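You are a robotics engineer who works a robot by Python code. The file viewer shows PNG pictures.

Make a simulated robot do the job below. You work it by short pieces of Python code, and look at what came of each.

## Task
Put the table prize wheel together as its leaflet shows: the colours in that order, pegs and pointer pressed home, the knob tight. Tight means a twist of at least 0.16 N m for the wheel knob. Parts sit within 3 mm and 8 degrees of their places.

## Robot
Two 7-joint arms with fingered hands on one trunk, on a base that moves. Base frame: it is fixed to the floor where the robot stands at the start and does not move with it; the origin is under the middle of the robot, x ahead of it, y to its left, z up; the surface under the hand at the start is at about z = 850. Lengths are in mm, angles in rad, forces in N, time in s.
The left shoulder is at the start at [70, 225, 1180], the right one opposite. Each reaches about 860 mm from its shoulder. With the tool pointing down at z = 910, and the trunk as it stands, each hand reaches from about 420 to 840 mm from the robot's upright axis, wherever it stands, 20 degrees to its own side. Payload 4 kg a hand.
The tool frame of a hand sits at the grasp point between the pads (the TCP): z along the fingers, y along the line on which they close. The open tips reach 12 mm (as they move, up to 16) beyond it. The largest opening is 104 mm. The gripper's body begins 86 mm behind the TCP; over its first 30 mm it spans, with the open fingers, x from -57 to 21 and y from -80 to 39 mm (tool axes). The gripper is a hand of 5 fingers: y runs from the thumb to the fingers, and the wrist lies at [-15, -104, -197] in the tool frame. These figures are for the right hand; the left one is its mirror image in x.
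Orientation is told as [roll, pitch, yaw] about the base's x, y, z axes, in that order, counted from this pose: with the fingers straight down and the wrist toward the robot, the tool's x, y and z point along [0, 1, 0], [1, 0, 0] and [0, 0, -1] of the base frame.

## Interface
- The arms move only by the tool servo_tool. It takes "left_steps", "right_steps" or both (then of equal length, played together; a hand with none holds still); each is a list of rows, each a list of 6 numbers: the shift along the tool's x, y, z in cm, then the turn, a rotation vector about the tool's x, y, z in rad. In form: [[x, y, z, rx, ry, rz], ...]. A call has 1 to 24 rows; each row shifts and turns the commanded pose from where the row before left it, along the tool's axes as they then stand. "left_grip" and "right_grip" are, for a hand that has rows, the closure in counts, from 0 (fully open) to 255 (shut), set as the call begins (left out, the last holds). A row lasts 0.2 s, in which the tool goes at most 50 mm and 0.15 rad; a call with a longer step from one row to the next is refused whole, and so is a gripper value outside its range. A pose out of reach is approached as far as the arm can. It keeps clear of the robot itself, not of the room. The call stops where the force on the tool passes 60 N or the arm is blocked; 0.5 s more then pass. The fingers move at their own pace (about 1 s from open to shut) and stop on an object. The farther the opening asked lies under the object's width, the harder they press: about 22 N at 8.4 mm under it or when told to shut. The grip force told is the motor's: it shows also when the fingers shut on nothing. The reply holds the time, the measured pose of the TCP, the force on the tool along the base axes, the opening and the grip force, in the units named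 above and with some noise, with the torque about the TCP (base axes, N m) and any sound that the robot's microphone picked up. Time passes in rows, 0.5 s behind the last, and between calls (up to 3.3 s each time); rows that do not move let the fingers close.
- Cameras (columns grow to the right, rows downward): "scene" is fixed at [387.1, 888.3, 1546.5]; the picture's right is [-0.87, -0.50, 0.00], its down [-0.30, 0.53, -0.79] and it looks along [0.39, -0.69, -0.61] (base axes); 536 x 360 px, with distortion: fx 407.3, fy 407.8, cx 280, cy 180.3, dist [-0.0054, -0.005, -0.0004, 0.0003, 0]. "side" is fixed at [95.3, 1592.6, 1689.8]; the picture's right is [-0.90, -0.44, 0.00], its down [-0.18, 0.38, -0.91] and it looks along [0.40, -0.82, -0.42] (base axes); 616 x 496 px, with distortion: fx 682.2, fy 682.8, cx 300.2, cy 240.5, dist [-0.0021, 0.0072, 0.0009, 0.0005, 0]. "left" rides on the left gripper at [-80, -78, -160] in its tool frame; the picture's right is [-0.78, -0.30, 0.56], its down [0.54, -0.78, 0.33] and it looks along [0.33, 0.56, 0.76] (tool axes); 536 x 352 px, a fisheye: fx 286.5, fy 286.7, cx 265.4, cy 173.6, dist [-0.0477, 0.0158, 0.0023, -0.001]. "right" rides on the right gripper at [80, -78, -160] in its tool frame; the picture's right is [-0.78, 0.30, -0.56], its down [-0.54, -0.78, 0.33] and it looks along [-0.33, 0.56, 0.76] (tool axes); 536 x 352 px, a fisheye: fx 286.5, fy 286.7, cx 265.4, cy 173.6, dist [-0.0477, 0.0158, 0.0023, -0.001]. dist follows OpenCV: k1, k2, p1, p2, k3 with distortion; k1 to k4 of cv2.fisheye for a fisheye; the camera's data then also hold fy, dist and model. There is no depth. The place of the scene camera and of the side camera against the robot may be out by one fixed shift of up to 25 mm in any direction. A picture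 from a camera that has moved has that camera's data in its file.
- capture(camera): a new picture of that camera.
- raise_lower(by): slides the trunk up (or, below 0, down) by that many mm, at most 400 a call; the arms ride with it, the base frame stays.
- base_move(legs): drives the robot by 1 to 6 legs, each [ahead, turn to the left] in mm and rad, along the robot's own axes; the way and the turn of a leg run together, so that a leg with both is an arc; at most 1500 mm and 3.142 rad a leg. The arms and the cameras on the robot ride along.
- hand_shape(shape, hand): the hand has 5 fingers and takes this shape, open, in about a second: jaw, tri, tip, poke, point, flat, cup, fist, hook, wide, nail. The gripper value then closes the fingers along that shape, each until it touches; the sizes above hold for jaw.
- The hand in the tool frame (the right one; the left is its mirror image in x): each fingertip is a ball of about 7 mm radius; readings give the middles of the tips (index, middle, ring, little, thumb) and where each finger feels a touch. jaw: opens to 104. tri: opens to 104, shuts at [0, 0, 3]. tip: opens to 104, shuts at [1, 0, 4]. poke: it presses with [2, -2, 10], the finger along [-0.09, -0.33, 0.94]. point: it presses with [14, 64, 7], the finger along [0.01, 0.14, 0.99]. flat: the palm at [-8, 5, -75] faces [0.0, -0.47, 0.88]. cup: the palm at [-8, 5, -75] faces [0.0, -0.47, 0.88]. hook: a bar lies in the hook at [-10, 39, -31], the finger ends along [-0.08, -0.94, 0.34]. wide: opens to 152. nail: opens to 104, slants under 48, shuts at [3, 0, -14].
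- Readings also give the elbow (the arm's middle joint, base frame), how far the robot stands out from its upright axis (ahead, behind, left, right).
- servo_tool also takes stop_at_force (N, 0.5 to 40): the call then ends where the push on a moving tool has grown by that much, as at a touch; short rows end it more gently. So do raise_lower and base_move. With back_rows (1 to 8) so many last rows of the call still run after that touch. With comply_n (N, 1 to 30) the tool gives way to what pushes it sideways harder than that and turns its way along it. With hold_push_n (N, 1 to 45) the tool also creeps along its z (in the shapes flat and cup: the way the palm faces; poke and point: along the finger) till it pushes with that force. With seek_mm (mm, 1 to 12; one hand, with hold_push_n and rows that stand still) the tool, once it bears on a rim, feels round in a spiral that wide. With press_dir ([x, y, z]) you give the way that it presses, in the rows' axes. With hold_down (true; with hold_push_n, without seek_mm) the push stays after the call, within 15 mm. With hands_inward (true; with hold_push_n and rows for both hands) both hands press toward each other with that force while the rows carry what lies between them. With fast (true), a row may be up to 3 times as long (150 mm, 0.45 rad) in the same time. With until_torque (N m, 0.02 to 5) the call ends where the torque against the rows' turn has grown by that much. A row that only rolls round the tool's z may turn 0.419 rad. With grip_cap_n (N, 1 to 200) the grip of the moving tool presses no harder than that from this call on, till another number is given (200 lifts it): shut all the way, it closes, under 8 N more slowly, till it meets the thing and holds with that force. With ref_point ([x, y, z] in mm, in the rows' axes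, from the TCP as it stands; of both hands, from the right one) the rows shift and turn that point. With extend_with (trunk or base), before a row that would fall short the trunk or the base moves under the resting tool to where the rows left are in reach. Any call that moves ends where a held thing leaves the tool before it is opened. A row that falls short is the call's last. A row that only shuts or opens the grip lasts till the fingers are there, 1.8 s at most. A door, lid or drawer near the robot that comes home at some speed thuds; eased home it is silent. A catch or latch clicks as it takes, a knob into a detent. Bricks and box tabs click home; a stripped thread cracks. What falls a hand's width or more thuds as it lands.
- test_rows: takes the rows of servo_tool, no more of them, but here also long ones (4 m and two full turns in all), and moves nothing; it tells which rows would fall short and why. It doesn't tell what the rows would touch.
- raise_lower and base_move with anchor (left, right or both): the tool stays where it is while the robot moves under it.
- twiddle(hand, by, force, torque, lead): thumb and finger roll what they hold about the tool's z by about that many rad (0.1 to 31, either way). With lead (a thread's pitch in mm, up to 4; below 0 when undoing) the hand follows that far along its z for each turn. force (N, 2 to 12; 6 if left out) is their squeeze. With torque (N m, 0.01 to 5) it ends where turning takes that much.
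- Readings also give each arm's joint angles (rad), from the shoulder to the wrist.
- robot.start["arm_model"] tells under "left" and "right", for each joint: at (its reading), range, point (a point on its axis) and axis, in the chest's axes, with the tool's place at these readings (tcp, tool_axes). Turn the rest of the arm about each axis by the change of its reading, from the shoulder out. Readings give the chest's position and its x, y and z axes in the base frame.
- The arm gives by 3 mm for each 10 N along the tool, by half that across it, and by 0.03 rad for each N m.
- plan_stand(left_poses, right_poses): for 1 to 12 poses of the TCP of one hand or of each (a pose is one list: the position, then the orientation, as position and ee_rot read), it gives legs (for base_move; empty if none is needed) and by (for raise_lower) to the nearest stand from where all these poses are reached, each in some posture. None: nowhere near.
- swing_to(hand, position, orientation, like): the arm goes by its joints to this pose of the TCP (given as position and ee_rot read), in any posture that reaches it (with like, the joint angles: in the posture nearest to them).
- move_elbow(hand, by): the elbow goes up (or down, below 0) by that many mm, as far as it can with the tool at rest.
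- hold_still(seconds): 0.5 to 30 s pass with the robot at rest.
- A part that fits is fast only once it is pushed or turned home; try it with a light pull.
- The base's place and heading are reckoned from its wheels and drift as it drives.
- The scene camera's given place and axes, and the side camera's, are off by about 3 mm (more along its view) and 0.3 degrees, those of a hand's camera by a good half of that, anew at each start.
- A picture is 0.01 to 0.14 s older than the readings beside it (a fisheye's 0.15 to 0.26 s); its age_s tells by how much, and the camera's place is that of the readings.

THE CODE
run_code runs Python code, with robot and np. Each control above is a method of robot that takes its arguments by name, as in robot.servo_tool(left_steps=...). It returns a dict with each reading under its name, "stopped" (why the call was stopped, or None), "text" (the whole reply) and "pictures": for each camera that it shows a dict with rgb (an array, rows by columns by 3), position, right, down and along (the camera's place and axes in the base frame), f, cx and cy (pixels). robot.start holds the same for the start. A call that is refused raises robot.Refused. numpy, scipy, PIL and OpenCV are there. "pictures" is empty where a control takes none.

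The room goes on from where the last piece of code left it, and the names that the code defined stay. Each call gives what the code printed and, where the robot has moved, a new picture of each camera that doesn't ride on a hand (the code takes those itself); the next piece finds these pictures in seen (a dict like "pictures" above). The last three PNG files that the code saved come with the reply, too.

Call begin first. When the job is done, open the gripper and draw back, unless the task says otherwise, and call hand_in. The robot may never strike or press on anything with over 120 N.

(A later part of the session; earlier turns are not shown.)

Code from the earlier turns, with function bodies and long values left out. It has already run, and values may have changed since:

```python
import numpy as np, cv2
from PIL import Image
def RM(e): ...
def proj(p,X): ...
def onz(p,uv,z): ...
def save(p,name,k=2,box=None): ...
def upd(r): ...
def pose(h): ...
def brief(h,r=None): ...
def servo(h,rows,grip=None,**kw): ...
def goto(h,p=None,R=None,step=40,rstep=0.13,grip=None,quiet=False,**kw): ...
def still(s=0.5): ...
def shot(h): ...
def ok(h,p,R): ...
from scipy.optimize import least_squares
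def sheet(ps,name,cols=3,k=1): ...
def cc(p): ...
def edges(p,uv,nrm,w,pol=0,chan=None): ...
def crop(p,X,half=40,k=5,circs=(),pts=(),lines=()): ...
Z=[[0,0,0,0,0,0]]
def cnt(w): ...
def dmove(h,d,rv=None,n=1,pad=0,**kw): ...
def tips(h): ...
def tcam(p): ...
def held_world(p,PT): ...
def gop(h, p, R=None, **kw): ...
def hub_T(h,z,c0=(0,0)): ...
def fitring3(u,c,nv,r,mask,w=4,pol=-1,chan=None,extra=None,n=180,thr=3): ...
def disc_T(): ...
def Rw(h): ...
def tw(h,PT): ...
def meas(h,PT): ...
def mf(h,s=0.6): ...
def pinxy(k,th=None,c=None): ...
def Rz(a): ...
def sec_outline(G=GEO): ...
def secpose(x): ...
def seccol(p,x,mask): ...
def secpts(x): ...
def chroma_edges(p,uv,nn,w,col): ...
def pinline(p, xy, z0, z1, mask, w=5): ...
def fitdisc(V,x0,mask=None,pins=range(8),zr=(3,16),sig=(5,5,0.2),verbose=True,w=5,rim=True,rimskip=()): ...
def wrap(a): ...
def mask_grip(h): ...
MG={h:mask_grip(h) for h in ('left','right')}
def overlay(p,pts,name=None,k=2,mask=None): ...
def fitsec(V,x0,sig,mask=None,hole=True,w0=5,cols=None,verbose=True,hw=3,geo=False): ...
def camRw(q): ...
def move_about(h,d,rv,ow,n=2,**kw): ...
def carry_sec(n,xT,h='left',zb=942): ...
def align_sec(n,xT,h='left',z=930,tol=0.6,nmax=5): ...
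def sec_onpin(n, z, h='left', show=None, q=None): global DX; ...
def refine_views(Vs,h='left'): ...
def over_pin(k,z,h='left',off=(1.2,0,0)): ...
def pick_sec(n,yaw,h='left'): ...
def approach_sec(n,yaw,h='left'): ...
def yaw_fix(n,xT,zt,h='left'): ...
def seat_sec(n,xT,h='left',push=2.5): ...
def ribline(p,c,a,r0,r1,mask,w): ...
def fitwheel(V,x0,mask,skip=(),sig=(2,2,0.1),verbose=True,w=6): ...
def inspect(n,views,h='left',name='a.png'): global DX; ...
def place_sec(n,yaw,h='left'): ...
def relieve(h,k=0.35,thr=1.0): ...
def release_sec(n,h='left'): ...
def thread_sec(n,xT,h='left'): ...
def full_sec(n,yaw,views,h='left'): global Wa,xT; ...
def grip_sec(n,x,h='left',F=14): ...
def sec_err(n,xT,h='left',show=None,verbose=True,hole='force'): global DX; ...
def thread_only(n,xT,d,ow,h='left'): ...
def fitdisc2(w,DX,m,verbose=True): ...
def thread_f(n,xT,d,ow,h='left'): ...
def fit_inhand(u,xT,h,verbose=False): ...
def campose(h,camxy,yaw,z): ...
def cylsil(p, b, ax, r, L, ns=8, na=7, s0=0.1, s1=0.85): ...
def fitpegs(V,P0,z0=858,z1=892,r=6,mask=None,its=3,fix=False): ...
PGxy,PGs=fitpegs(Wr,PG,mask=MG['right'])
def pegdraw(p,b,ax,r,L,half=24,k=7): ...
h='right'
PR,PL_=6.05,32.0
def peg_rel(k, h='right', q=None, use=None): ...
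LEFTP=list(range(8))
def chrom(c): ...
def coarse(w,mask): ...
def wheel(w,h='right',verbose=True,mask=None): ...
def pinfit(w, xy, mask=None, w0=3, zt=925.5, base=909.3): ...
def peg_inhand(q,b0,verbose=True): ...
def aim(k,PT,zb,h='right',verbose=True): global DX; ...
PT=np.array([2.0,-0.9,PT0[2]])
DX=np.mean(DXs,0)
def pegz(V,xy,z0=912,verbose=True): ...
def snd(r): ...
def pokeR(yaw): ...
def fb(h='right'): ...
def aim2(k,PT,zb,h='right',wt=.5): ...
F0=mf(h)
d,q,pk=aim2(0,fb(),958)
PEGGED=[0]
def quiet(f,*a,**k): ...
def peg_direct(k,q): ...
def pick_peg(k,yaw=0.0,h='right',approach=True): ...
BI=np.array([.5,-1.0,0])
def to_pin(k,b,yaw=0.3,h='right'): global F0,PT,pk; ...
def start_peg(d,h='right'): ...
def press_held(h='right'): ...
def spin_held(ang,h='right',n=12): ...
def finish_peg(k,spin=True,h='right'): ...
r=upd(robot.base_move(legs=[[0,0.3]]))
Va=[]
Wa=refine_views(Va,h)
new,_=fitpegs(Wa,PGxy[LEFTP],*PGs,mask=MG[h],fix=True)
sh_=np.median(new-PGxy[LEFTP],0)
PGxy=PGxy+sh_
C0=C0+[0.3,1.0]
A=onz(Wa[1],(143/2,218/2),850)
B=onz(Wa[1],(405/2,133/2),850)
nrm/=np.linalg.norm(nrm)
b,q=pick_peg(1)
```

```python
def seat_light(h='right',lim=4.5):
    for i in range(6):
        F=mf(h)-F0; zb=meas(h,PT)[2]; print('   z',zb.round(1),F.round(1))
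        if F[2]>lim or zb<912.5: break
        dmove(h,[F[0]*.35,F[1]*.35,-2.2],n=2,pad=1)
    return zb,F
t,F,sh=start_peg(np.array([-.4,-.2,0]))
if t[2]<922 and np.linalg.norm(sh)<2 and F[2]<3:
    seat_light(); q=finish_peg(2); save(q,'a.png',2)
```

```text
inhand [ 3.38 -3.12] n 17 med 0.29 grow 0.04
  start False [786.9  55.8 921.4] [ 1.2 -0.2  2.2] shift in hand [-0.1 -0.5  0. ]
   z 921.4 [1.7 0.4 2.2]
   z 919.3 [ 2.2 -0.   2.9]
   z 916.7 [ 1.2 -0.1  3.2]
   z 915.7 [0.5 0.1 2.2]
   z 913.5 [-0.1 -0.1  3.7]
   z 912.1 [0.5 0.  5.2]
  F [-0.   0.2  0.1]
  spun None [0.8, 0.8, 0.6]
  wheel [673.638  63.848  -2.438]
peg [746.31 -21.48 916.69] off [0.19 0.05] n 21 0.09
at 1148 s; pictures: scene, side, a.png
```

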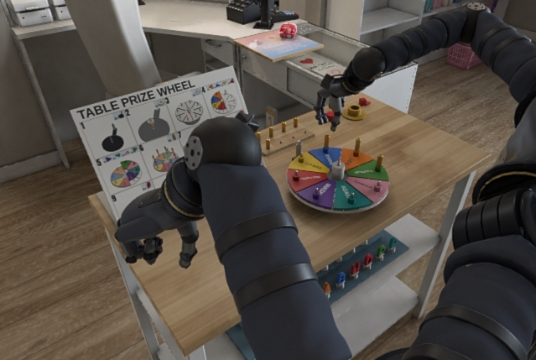

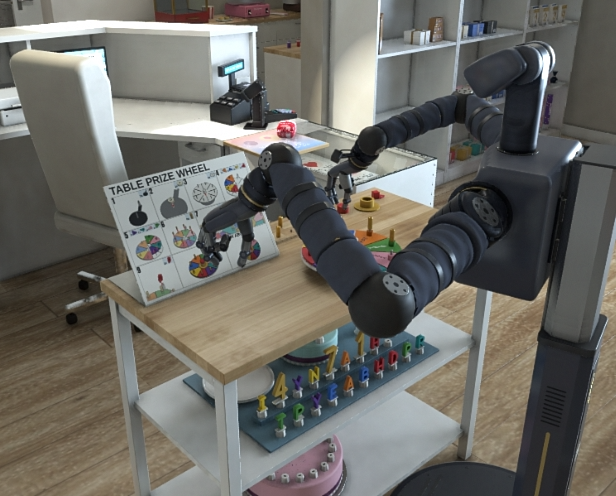

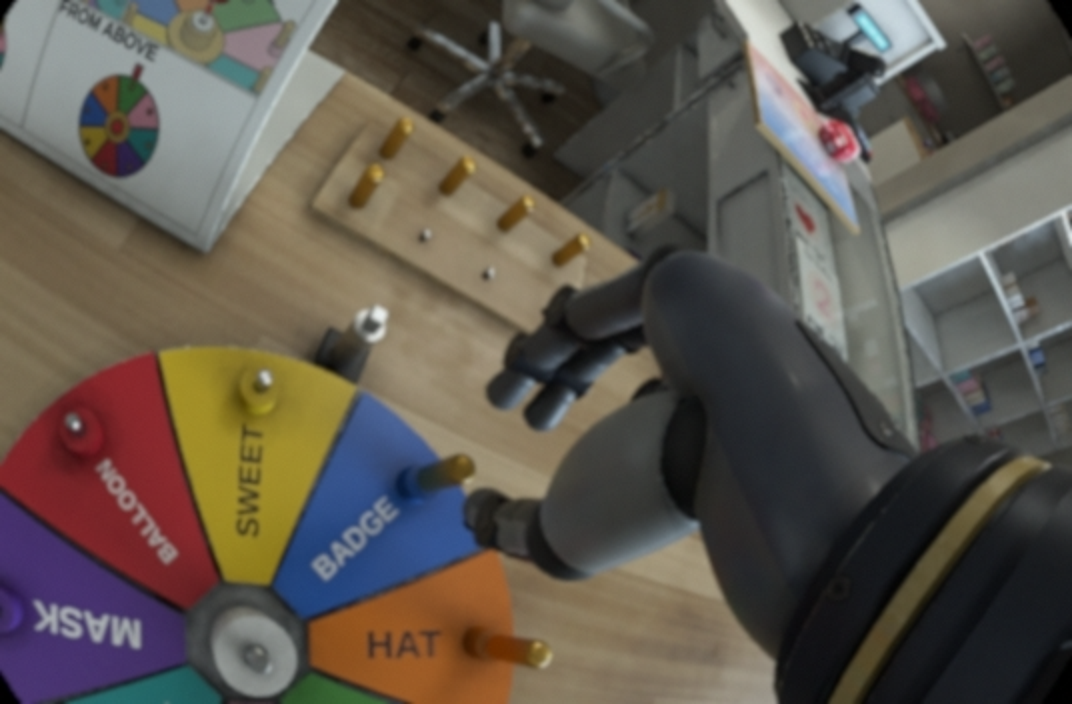

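```python
def bottom_along(q,b):
    # shift of the peg's lower end along the picture's line of sight, from its lower outline
    t=tcam(q); ch=chrom(q['rgb'].astype(float)); p=dict(t); p['rgb']=np.repeat((((ch[...,0]+ch[...,1])/2-ch[...,2])*500)[...,None],3,2)
    uv,nn,K=cylsil(t,b,[0,0,1],PR,PL_,na=15); g=(K==1)&(nn[:,0]<-.8)&(nn[:,1]<.15)
    e,st=edges(p,uv[g],nn[g],3.5,-1); o=np.median(((e-uv[g])*nn[g]).sum(1)/-nn[g][:,0])+0.3
    v=np.asarray(t['position'])[:2]-b[:2]; v/=np.linalg.norm(v); s=np.linalg.norm(proj(t,b+np.r_[v,0])-proj(t,b))
    return np.r_[v*o/s,0]
def to_pin(k,b,qp,yaw=0.3,h='right'):
    global PT,F0,pk
    al=bottom_along(qp,b-BI); print('  bottom shift',al.round(2))
    p,_=pose(h); dmove(h,[0,0,985-p[2]],n=3)
    pk=pinxy(k,DX[2],C0); gop(h,[pk[0]-1.5,pk[1],982],[0,0,yaw])
    q=shot(h); PT=peg_inhand(q,b)-BI+0.6*np.clip(al,-1.5,1.5)
    d,q,pk=aim(k,PT,940); assert np.linalg.norm(d[:2])<25; dmove(h,[d[0],d[1],0],n=2); dmove(h,[0,0,d[2]],n=2,pad=1); still()
    d,q,pk=aim(k,PT,931); x,inf=pinfit(cc(q),pk); v=cc(q)['position'][:2]-pk; u=np.array([-v[1],v[0]])/np.linalg.norm(v)
    off=np.zeros(2) if x is None else u*np.clip((x-pk)@u*.6,-.6,.6); off=off+0.6*(pk-C0)/112; print('  off',off.round(2)); Q=[q]; PK=[pk]
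    dmove(h,d+np.r_[off,0],n=2,pad=1); still()
    for i in range(4):
        d,q,pk=aim(k,PT,930.5); d[:2]+=off
        if np.linalg.norm(d[:2])<.55 or i==3: break
        dmove(h,d*[.85,.85,.7],pad=1); still()
    Q.append(q); PK.append(pk); F0=mf(h)
    sheet([crop(cc(q),[*pk,925],36,9,circs=[[*pk,909.3,9],[*pk,909.3,2.5],[*held_world(q,PT),6]],pts=[[*pk,923]]) for q,pk in zip(Q,PK)],'b.png',2)
    return d
def do_peg(j,k,yaw=0.0,spin=True):
    global q
    b,qp=pick_peg(j,yaw); d=to_pin(k,b,qp); t,F,sh=start_peg(d)
    assert t[2]<922.3 and np.linalg.norm(sh)<2.5 and F[2]<3,'not started'
    seat_light(); q=finish_peg(k,spin); save(q,'a.png',2)
do_peg(7,3); do_peg(6,4)
```

```text
pick [-3.1  3.4 -2.8] [-0.9  1.5]
  pick [  0.6   0.3 -21. ] [-0.7  1.2]
  pick [ 1.2  0.2 -0.1] [-0.9  1.4]
  pick [ 0.  -0.4  0.6] [-0.2  1.2]
tips [[9.8, 6.9, 4.7], [-8.3, 10.7, 3.5]] [-0.4, -11.0, 3.0] touch [[4.2, 4.0, 3.4], [-5.9, 6.3, 3.2], None, None, [-1.2, -4.4, 1.5]]
  inhand [ 1.23 -1.24] n 15 med 0.5 grow -0.29
  bottom z in T -20.1 w 5.3 g 6.0
  bottom shift [ 1.2  -1.19  0.  ]
  inhand [ 1.65 -1.88] n 16 med 0.36 grow 0.02
  aim [ -0.1   1.  -21.9] bottom [785.7  53.7 961.9] wheel [673.995  64.196  -2.441]
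  aim [ -1.8  -0.2 -10.1] bottom [787.   54.8 941.1] wheel [673.659  64.314  -2.443]
  off [ 0.53 -0.16]
  aim [-0.6  0.8 -1.7] bottom [786.4  53.7 932.2] wheel [674.227  64.113  -2.442]
  aim [-0.3 -0.2  0.1] bottom [785.5  55.5 930.4] wheel [673.675  64.821  -2.442]
  inhand [ 1.96 -1.71] n 17 med 0.31 grow -0.12
  start False [786.3  54.2 920.5] [-0.1 -0.4  1.1] shift in hand [-0.4  0.9  0. ]
   z 920.5 [-0.1 -0.4  1.2]
   z 918.6 [ 0.4 -0.4  1.5]
   z 914.8 [ 0.7 -0.3  1.9]
   z 914.0 [-0.3  0.1  3.3]
   z 913.4 [-0.1 -0.2  4.4]
   z 911.9 [ 0.6 -0.2  6.4]
  F [-1.1 -0.3  0.5]
  spun None [0.5, 0.3, 0.2]
  wheel [673.709  64.431   3.065]
peg [746.92 -20.52 917.9 ] off [0.31 0.07] n 21 0.09
  pick [-3.8  0.1 -7.5] [-0.6  1.4]
  pick [  1.1   0.  -19.5] [-0.6  1.2]
  pick [ 0.9 -0.7 -0.4] [1.2 0.2]
  pick [-1.  -0.4  1.2] [0.1 0.8]
tips [[8.8, 7.9, 4.4], [-8.7, 9.3, 4.2]] [0.0, -10.6, 1.5] touch [[5.0, 5.6, 3.5], [-6.0, 5.5, 5.3], None, None, [-0.1, -5.1, 3.1]]
  inhand [ 0.94 -0.17] n 14 med 0.18 grow -0.54
  bottom z in T -20.4 w 5.5 g 5.8
  bottom shift [ 1.18 -1.16  0.  ]
  inhand [ 0.98 -1.25] n 15 med 0.46 grow -0.51
  aim [ -2.2   1.3 -20.5] bottom [787.5  55.9 960.5] wheel [673.66   65.474   3.068]
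  aim [ 2.1 -1.4 -7.3] bottom [783.8  57.6 938.3] wheel [674.155  64.466   3.067]
  off [ 0.32 -0.57]
  aim [-0.4  0.3 -1. ] bottom [786.   56.8 931.5] wheel [673.936  65.415   3.068]
  inhand [ 0.83 -0.72] n 17 med 0.41 grow 0.09
  start False [786.6  54.6 921.2] [ 1.3 -0.   1.8] shift in hand [-0.9  1.2  0. ]
   z 921.3 [0.8 0.5 1.3]
   z 919.1 [ 0.4 -0.1  2.4]
   z 915.8 [0.1 0.2 1.8]
   z 916.0 [-0.1  0.2  3. ]
   z 914.3 [-1.   0.4  5.2]
  F [ 0.  -0.1  0.6]
  spun None [0.4, 1.0, -0.8]
  wheel [675.306  63.682   2.292]
peg [749.53 -20.31 919.3 ] off [0.23 0.08] n 22 0.17
at 1241 s; pictures: scene, side, b.png, a.png
```

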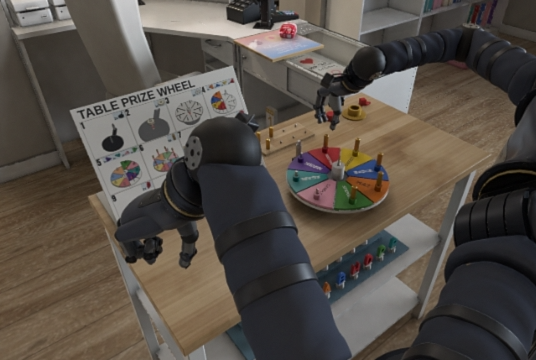

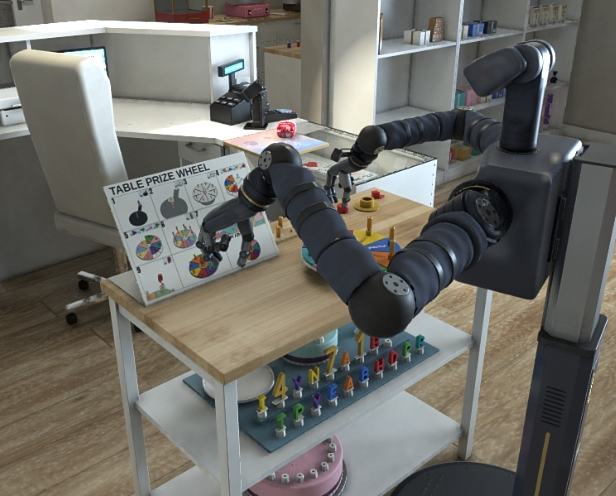

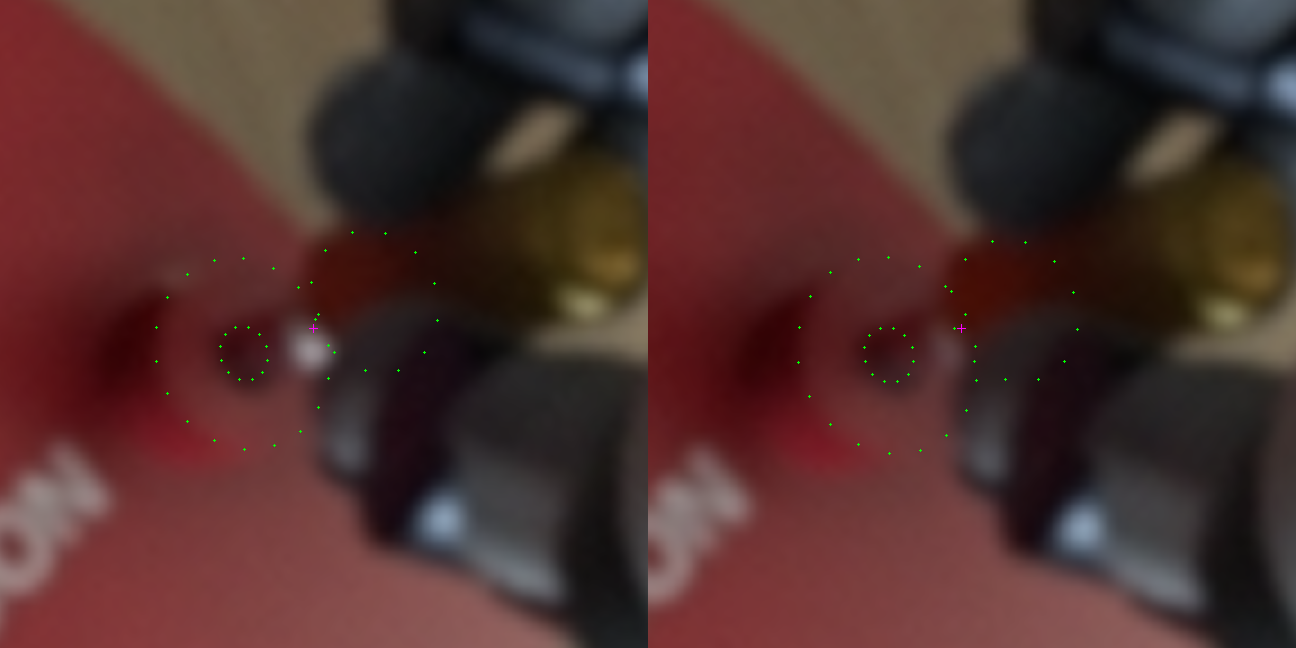

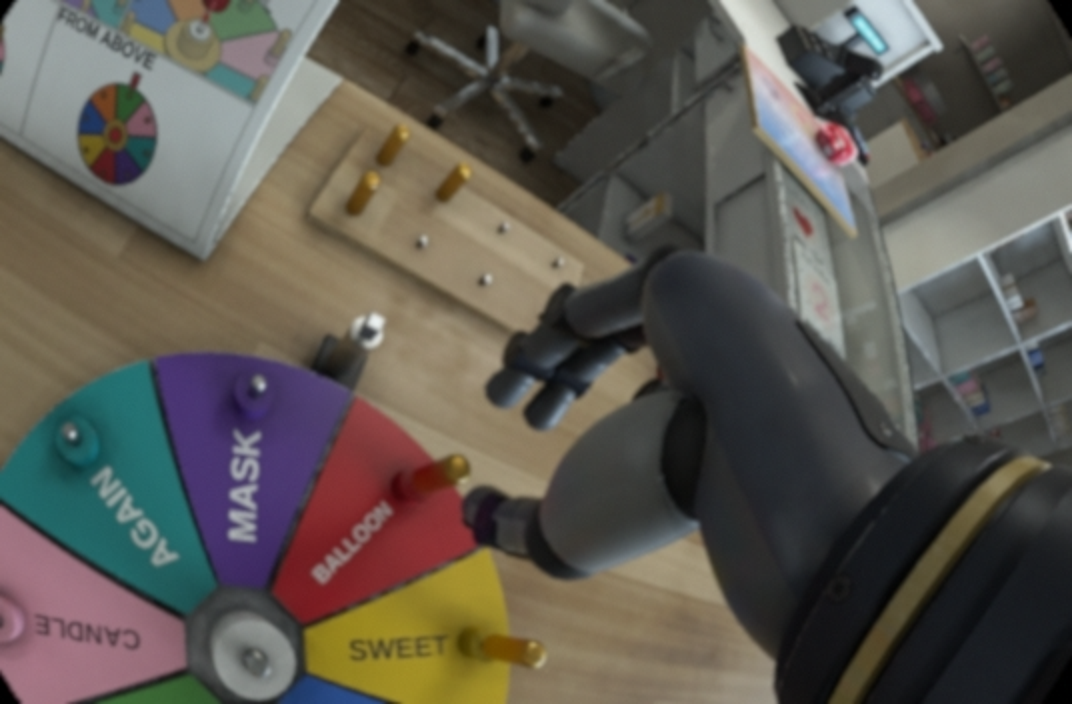

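```python
do_peg(5,5); do_peg(0,6,0.1)
```

```text
pick [-2.3  2.8 -6.3] [-0.   1.9]
  pick [ -0.5   0.5 -18.4] [-1.3  1.5]
  pick [ 1.6 -1.8 -2.7] [0.1 0.3]
  pick [-0.6  0.9  0.4] [0.3 0.9]
tips [[9.5, 10.4, 4.2], [-8.5, 8.5, 4.2]] [1.6, -9.1, 2.4] touch [[4.9, 7.2, 3.5], [-5.2, 6.2, 4.3], None, None, [2.3, -3.6, 1.4]]
  inhand [ 3.69 -0.31] n 15 med 0.37 grow -0.37
  bottom z in T -19.9 w 6.2 g 9.5
  bottom shift [ 1.35 -1.28  0.  ]
  inhand [ 4.39 -1.84] n 17 med 0.4 grow -0.38
  aim [ -2.1   1.7 -22.3] bottom [788.6  54.5 962.3] wheel [674.679  63.533   2.291]
  aim [-1.7 -0.2 -8.8] bottom [787.2  55.9 939.8] wheel [673.804  63.19    2.289]
  off [ 0.33 -0.58]
  aim [-0.7  0.6  0.6] bottom [786.   55.5 929.9] wheel [673.51   63.663   2.289]
  inhand [ 3.87 -1.25] n 17 med 0.45 grow -0.62
  start True [786.7  57.1 922.6] [-0.4 -0.   1.7] shift in hand [-1.3  1.4  0. ]
Traceback (most recent call last):
  File "code141", line 1, in <module>
    do_peg(5,5); do_peg(0,6,0.1)
    ~~~~~~^^^^^
  File "code140", line 28, in do_peg
    assert t[2]<922.3 and np.linalg.norm(sh)<2.5 and F[2]<3,'not started'
           ^^^^^^^^^^^^^^^^^^^^^^^^^^^^^^^^^^^^^^^^^^^^^^^^
AssertionError: not started
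at 1269 s; pictures: scene, side, b.png
```

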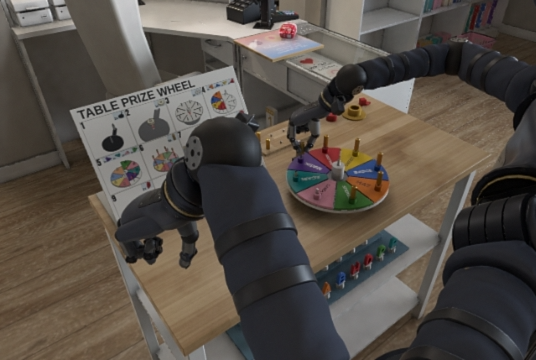

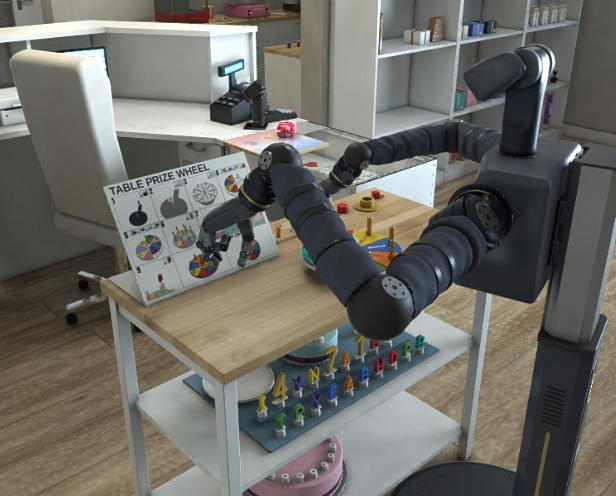

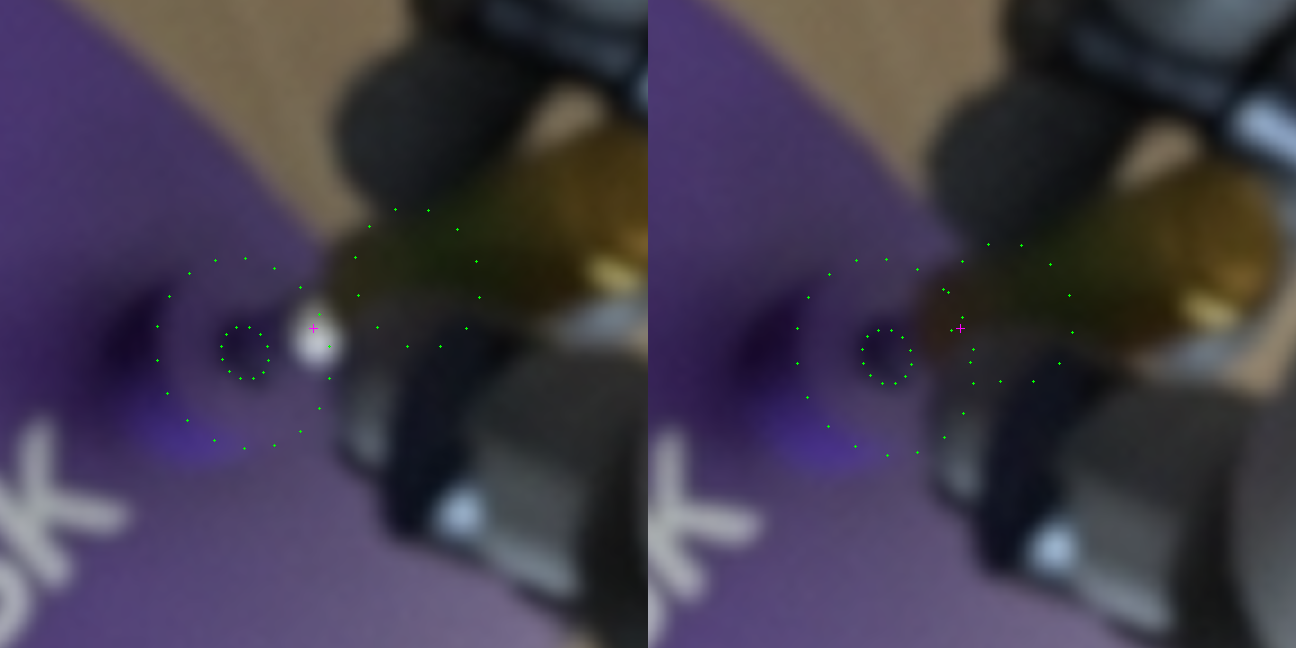

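```python
dmove(h,[0,0,16],n=3,pad=1); still(); q=shot(h); tips(h); b=peg_inhand(q,PT+BI)
def peg_inhand2(q,b0,verbose=True):
    # top and lower end separately; lower end from the outline seen between finger and thumb
    t=tcam(q); top=peg_inhand(q,b0,False)-BI+[0,0,PL_]; x=(top-[0,0,PL_])[:2].copy(); x0=np.array([1.8,-.4]); x=(x+x0)/2
    def sil(y): bb=np.r_[y,b0[2]]; return cylsil(t,bb,top-bb,PR,PL_,na=25,ns=4,s0=0,s1=.06)
    for it in range(3):
        uv,nn,K=sil(x); g=((K==1)&(nn[:,0]<-.5)&(nn[:,1]<.1))|((K==0)&(nn[:,1]<0))
        e,st=edges(q,uv,nn,4 if it==0 else 2.5); g&=st>2
        s=least_squares(lambda y:np.r_[((sil(y)[0]-e)*nn).sum(1)[g],(y-x0)*.5],x,loss='soft_l1',f_scale=.4); x=s.x
    if verbose: print('  top',top.round(2),'bottom',x.round(2),'n',g.sum(),np.median(abs(s.fun)).round(2))
    return np.r_[x,b0[2]],top
bb,top=peg_inhand2(q,b)
Image.fromarray(pegdraw(tcam(q),bb,(top-bb)/PL_,PR,PL_,36,12)).save('a.png')
```

```text
tips [[8.6, 8.3, 2.8], [-8.7, 7.8, 3.4]] [0.4, -10.1, 1.9] touch [[4.5, 5.3, 2.0], [-4.3, 5.0, 2.9], None, None, [1.5, -3.8, 2.7]]
  inhand [ 3.71 -1.3 ] n 17 med 0.42 grow -0.45
  top [ 3.2  -0.3  12.12] bottom [2.16 0.35] n 13 0.06
at 1271 s; pictures: scene, side, a.png
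```

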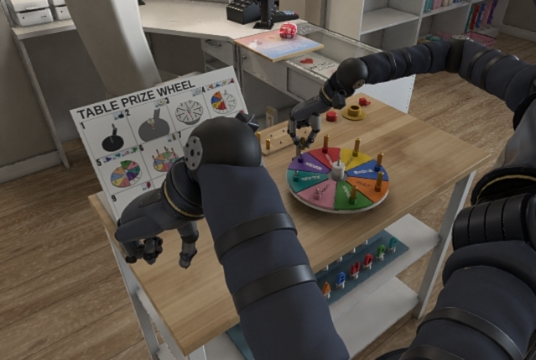

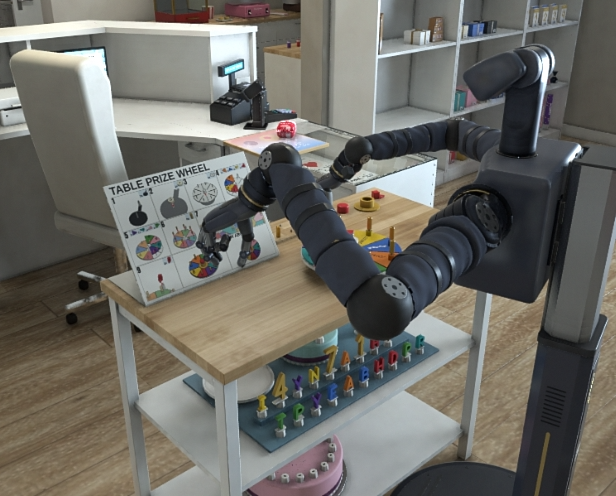

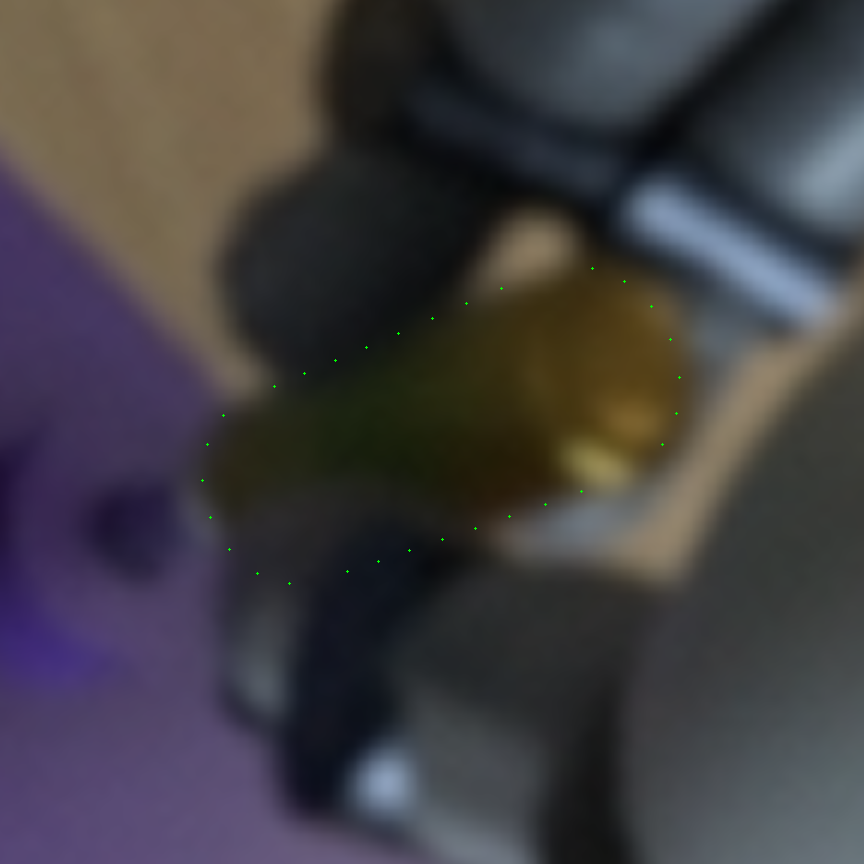

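```python
def hover_pin(k,b,h='right'):
    global PT,F0,pk
    d,q,pk=aim(k,PT,940); assert np.linalg.norm(d[:2])<25; dmove(h,[d[0],d[1],0],n=2); dmove(h,[0,0,d[2]],n=2,pad=1); still()
    q=shot(h); PT,top=peg_inhand2(q,b); im=pegdraw(tcam(q),PT,(top-PT)/PL_,PR,PL_,36,9)
    d,q,pk=aim(k,PT,931); off=0.4*(pk-C0)/112+[0,-.2]; Q=[q]; PK=[pk]
    dmove(h,d+np.r_[off,0],n=2,pad=1); still()
    for i in range(4):
        d,q,pk=aim(k,PT,930.5); d[:2]+=off
        if np.linalg.norm(d[:2])<.55 or i==3: break
        dmove(h,d*[.85,.85,.7],pad=1); still()
    Q.append(q); PK.append(pk); F0=mf(h)
    sheet([im]+[crop(cc(q),[*pk,925],36,9,circs=[[*pk,909.3,9],[*pk,909.3,2.5],[*held_world(q,PT),6]],pts=[[*pk,923]]) for q,pk in zip(Q,PK)],'b.png',3)
    return d
def start_peg(d,h='right'):
    q=shot(h); b1=peg_inhand(q,PT+BI,False); zb=np.mean([meas(h,PT)[2] for i in range(2)])
    r=dmove(h,[d[0]*.7,d[1]*.7,0],pad=0)
    r=dmove(h,[0,0,919.5-zb],n=9,stop_at_force=3.5); F=mf(h)-F0; q=shot(h); t=held_world(q,PT); b2=peg_inhand(q,b1)
    print('  start',bool(r['stopped']),t.round(1),F.round(1),'shift in hand',(b2-b1).round(1)); return t,F,b2-b1
def rest_peg(k,b,spin=True):
    global q
    d=hover_pin(k,b); t,F,sh=start_peg(d)
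    assert t[2]<922.3 and np.linalg.norm(sh)<2.5 and F[2]<3,'not started'
    seat_light(); q=finish_peg(k,spin); save(q,'a.png',2)
def do_peg(j,k,yaw=0.0,spin=True):
    global PT
    b,qp=pick_peg(j,yaw); p,_=pose(h); dmove(h,[0,0,985-p[2]],n=3)
    pk=pinxy(k,DX[2],C0); gop(h,[pk[0]-1.5,pk[1],982],[0,0,0.3]); PT=b-BI; rest_peg(k,b,spin)
PT=bb; rest_peg(5,b)
```

```text
aim [ 3.8 -0.8  1.7] bottom [782.7  57.6 938.3] wheel [674.766  64.231   2.29 ]
  top [ 3.26 -0.88 12.12] bottom [2.23 0.71] n 14 0.1
  aim [-0.7 -0.4 -8.2] bottom [787.3  56.5 939.2] wheel [674.892  63.576   2.289]
  aim [-0.5  1.1 -1.1] bottom [786.5  55.9 931.6] wheel [674.293  64.157   2.292]
  aim [-0.4 -0.2 -0.8] bottom [786.5  56.2 931.3] wheel [674.415  63.451   2.289]
  inhand [ 3.98 -1.51] n 17 med 0.39 grow -0.42
  start False [786.1  57.2 918.6] [ 1.  -0.2  1.7] shift in hand [0.2 0.1 0. ]
   z 918.6 [1.4 0.1 1.6]
   z 917.3 [-0.3 -0.4  2.9]
   z 914.3 [0.1 0.1 1.7]
   z 913.1 [-0.3 -0.1  3.8]
   z 912.3 [-0.1 -0.2  5.9]
  F [0.7 0.  0.3]
  spun None [0.1, -1.0, 0.6]
  wheel [674.407  64.622   1.484]
peg [746.74 -21.13 917.15] off [0.31 0.02] n 23 0.17
at 1298 s; pictures: scene, side, b.png, a.png
```

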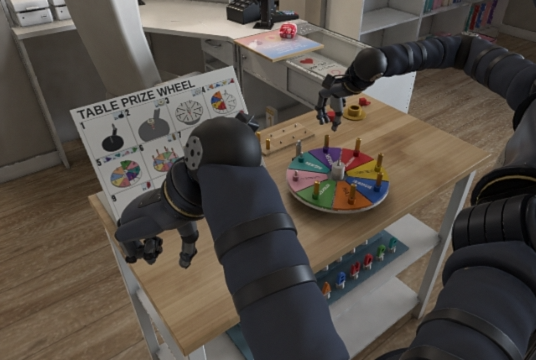

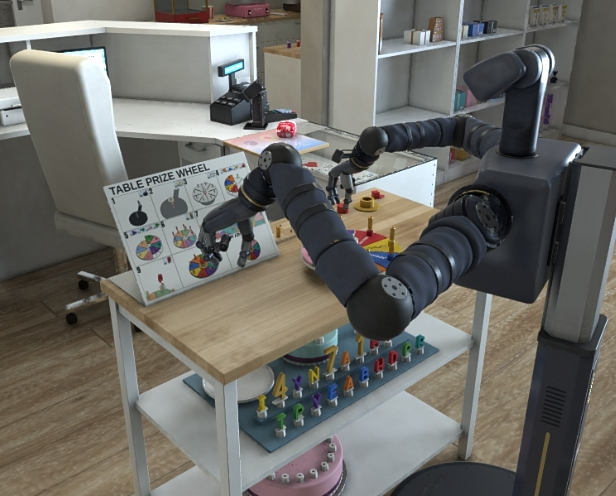

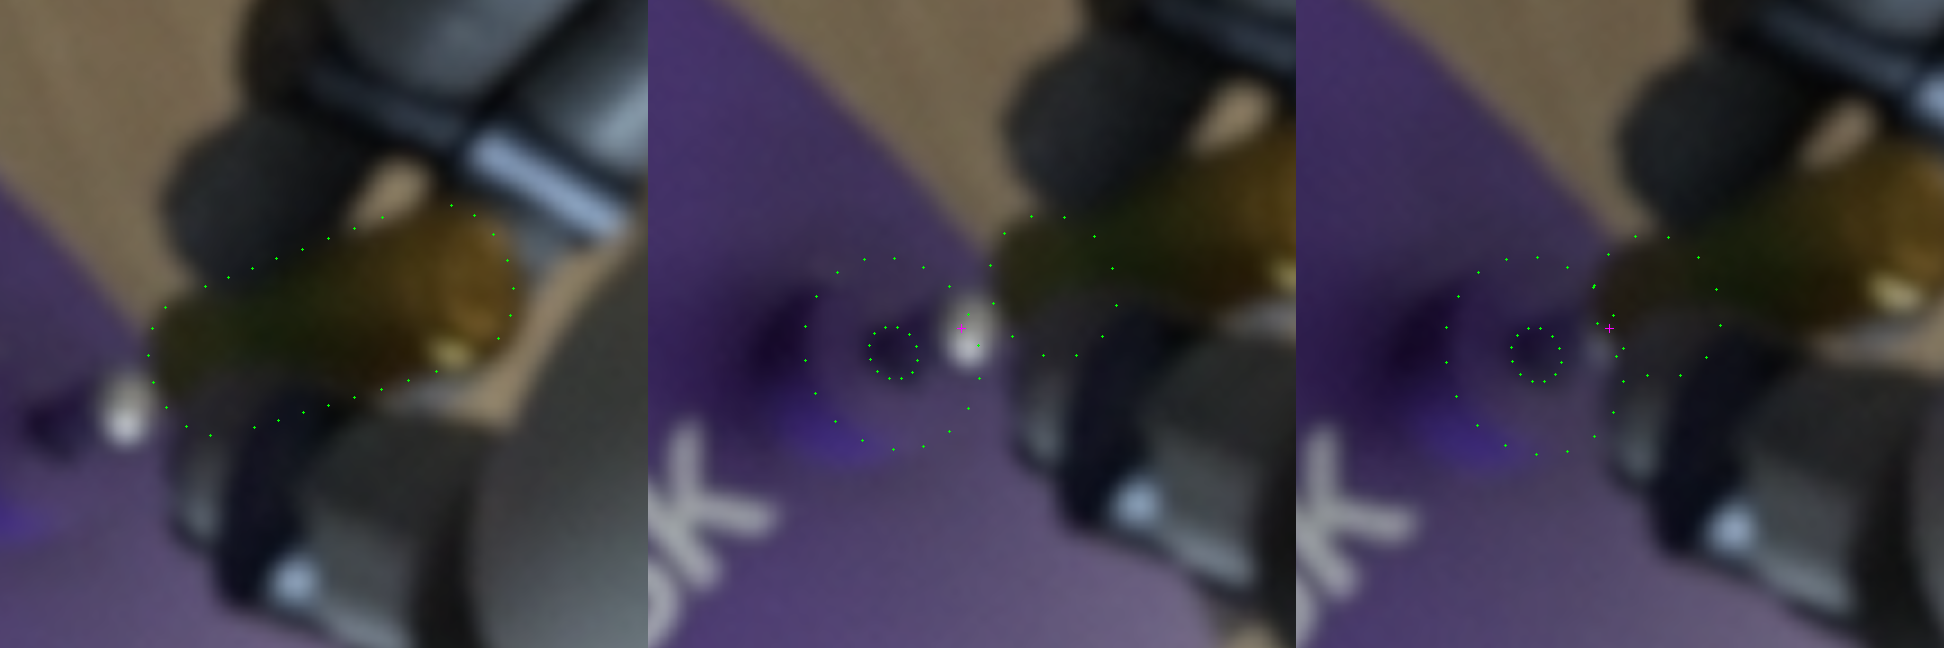

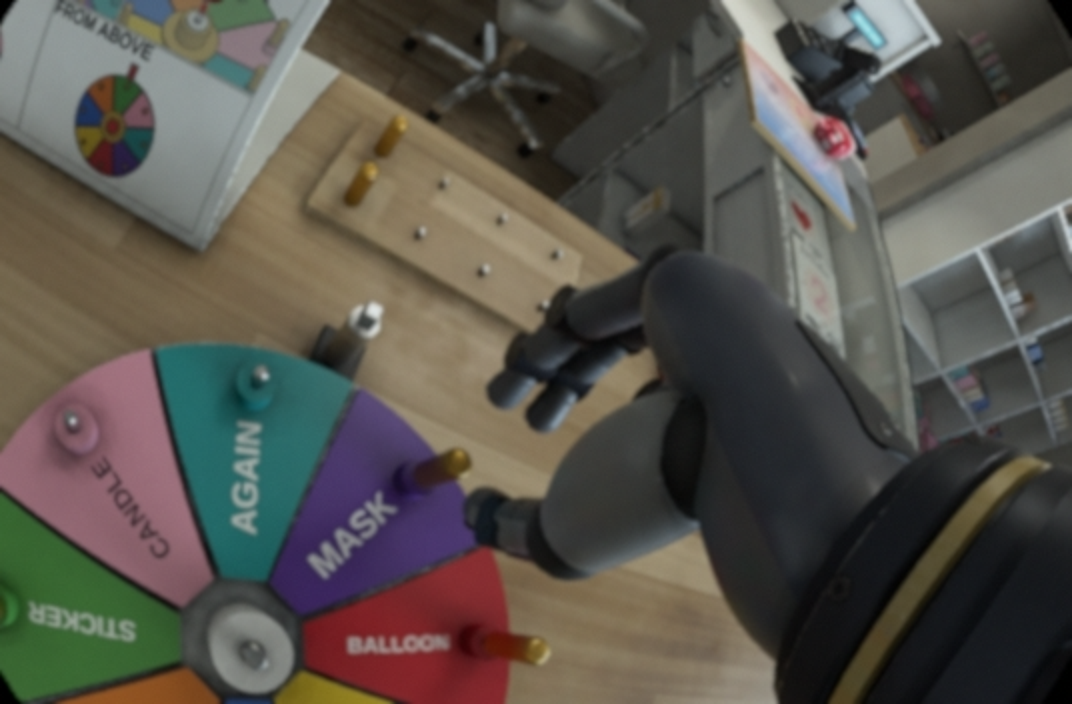

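```python
do_peg(0,6,0.1)
```

```text
pick [-1.8 -1.2 -7.3] [0.4 0.2]
  pick [ -0.8   0.  -19.4] [-0.6  1.6]
  pick [ 1.1 -0.5  1.1] [0.9 0.4]
  pick [-0.6 -0.  -0.2] [0.1 0. ]
tips [[9.2, 8.0, 4.1], [-9.2, 10.2, 3.2]] [-0.6, -10.5, 3.3] touch [[4.9, 4.9, 3.3], [-6.1, 5.3, 3.2], None, None, [0.2, -3.5, 2.2]]
  inhand [ 2.83 -1.48] n 16 med 0.41 grow -0.49
  bottom z in T -20.1 w 5.8 g 8.8
  aim [ -0.9   0.2 -20. ] bottom [786.9  54.7 960. ] wheel [674.402  64.517   1.484]
  top [ 1.83 -0.84 11.91] bottom [ 1.66 -1.56] n 13 0.09
  aim [-0.4  0.4 -8.5] bottom [785.5  53.9 939.5] wheel [673.46   64.174   1.482]
  aim [-0.7  0.1 -1.7] bottom [786.3  54.3 932.2] wheel [674.01   64.142   1.484]
  inhand [ 2.99 -2.2 ] n 16 med 0.32 grow -0.41
  start False [785.9  53.9 919.8] [ 0.5 -0.2  1.9] shift in hand [ 0.6 -0.3  0. ]
   z 919.7 [ 0.4 -0.3  1.8]
   z 918.4 [ 0.6 -0.4  2.6]
   z 916.4 [0.7 0.  3.2]
   z 913.5 [ 0.5 -0.4  3.6]
   z 913.2 [0.8 0.5 4.7]
  F [-0.4 -0.   0.3]
  spun None [-0.6, 0.1, -0.9]
  wheel [674.995  64.035   0.7  ]
peg [747.01 -21.77 917.76] off [-0.1  -0.11] n 20 0.1
at 1344 s; pictures: scene, side, b.png, a.png
```

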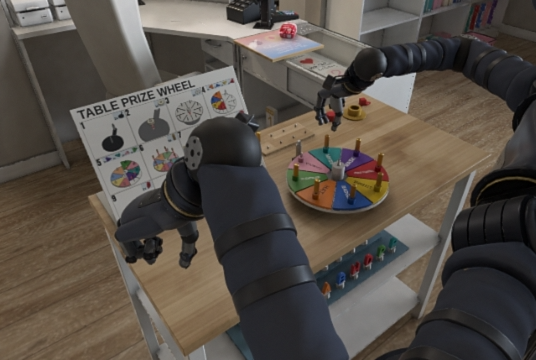

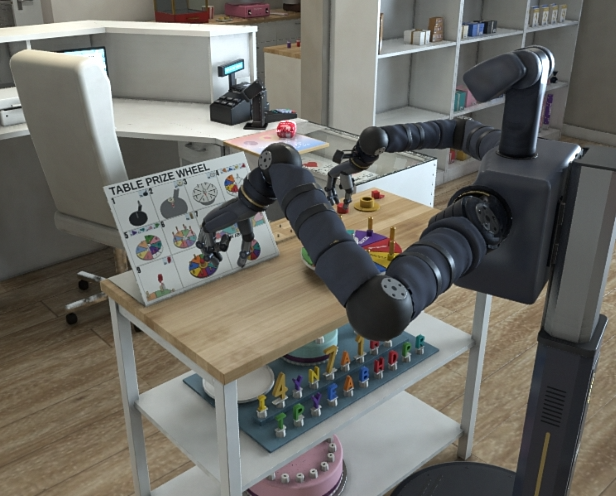

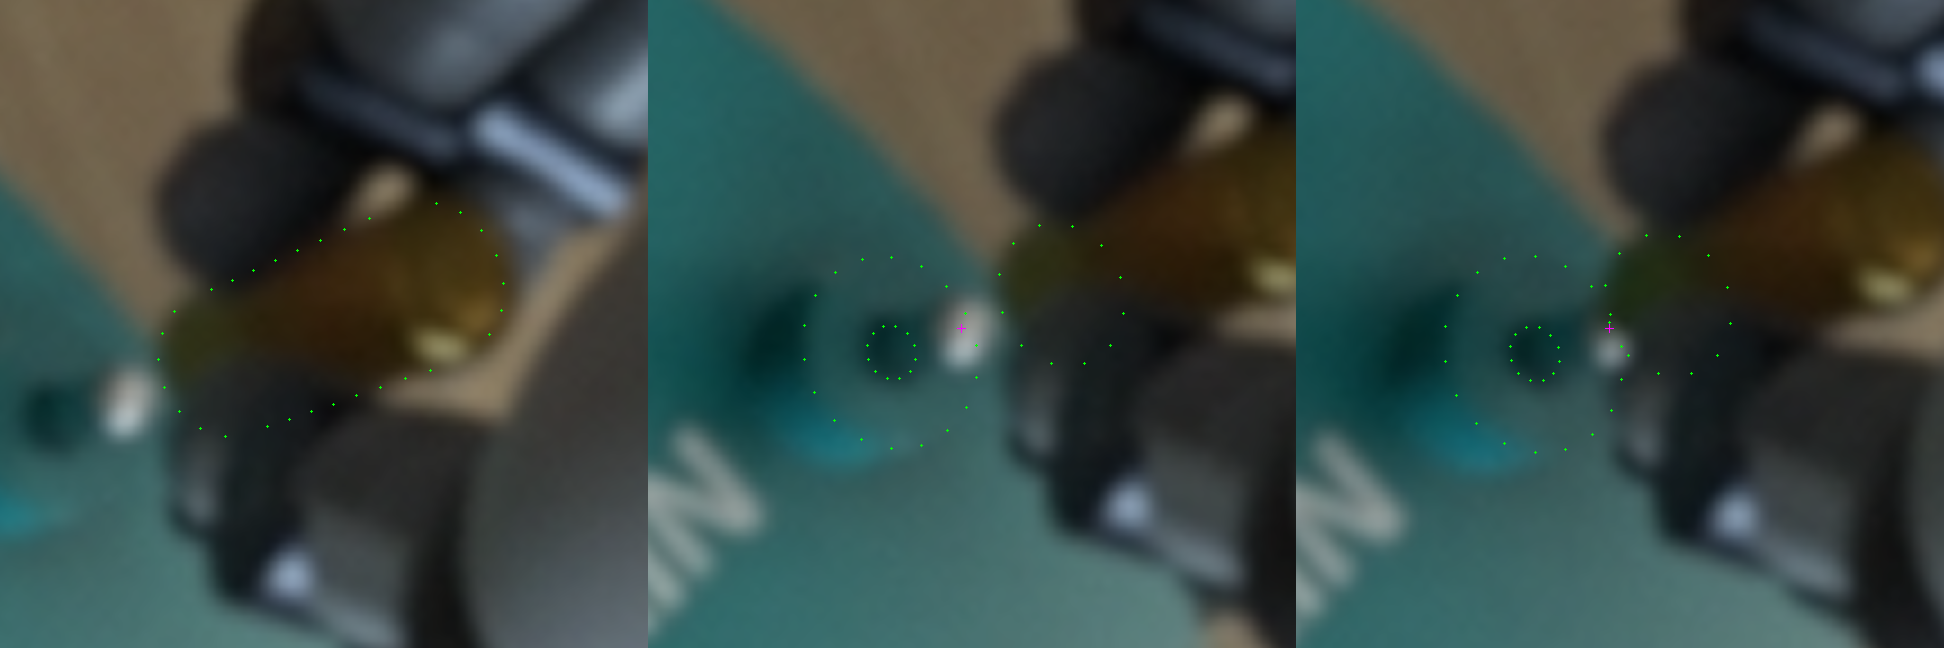

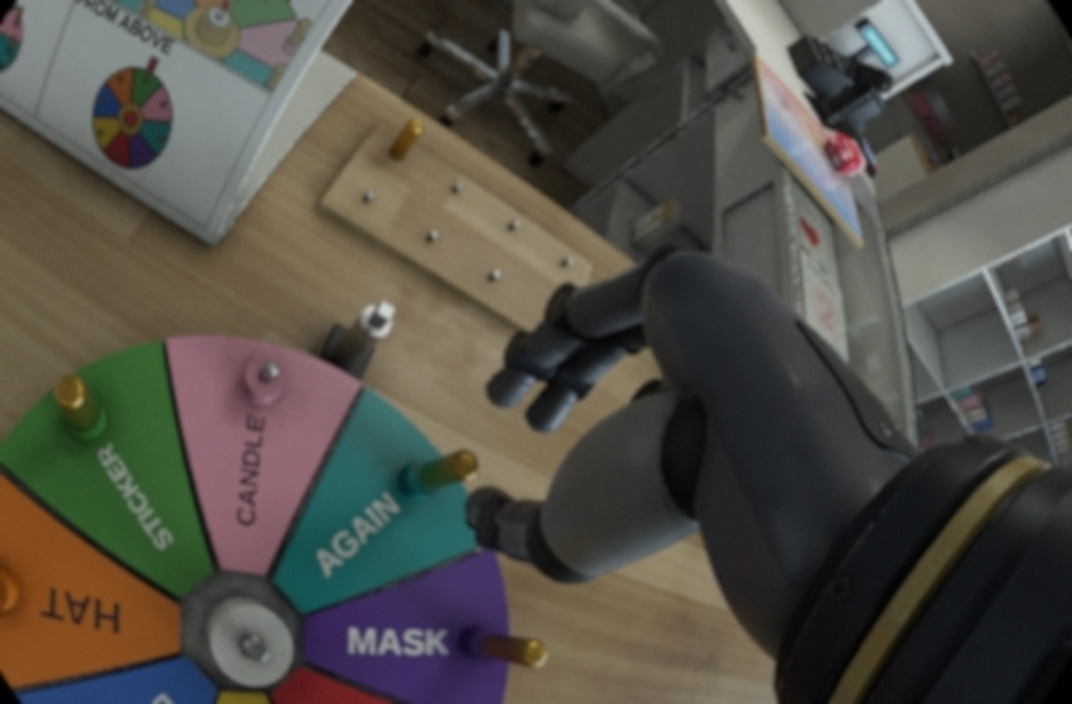

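```python
gop(h,[945,-85,968],[0,0,0.12])
r=goto(h,[*PGxy[4],960],[0,0,0.12],step=10,stop_at_force=3); assert not r['stopped']; save(shot(h),'c.png',2)
do_peg(4,7,0.12,spin=False)
```

```text
right t 1349.2 p [972.6, -23.9, 963.0] e [0.006, 0.004, 0.119] F [-0.5, -0.7, 0.1] T [0.01, -0.02, -0.05] w 28.4 g 0.0 stop None
  pick [-1.8  1.4 -9.2] [0.1 0.8]
  pick [ -0.8   0.2 -17.3] [-0.2  1. ]
  pick [ 0.4 -0.3 -0.3] [0. 1.]
tips [[7.1, 10.0, 4.6], [-9.4, 9.9, 4.0]] [1.4, -9.7, 3.0] touch [[3.8, 5.7, 1.7], [-5.8, 6.4, 3.0], None, None, [-0.5, -5.2, 2.8]]
  inhand [ 1.37 -1.54] n 14 med 0.39 grow -0.4
  bottom z in T -20.9 w 6.2 g 7.8
  aim [ -1.    1.2 -21. ] bottom [787.1  54.4 961. ] wheel [674.577  65.252   0.699]
  top [ 2.02 -0.77 11.09] bottom [ 2.62 -0.63] n 14 0.12
  aim [-1.4 -1.2 -8.9] bottom [787.   56.  939.9] wheel [674.002  64.713   0.697]
  aim [-0.3  0.6 -1.3] bottom [786.6  54.8 931.8] wheel [674.748  65.304   0.697]
  inhand [ 3.34 -2.28] n 15 med 0.23 grow -0.37
  start False [785.8  55.2 918.4] [ 0.  -0.1  2.3] shift in hand [ 0.8 -0.5  0. ]
   z 918.4 [ 0.  -0.1  2.1]
   z 917.0 [-0.3 -0.2  3.2]
   z 914.7 [0.4 0.1 2.5]
   z 913.3 [ 1.  -0.3  2.8]
   z 912.7 [ 1.8 -0.1  5.2]
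  wheel [674.424  64.512   0.7  ]
peg [785.91  54.36 915.53] off [-0.11 -0.65] n 23 0.16
at 1386 s; pictures: scene, side, c.png, b.png, a.png
```

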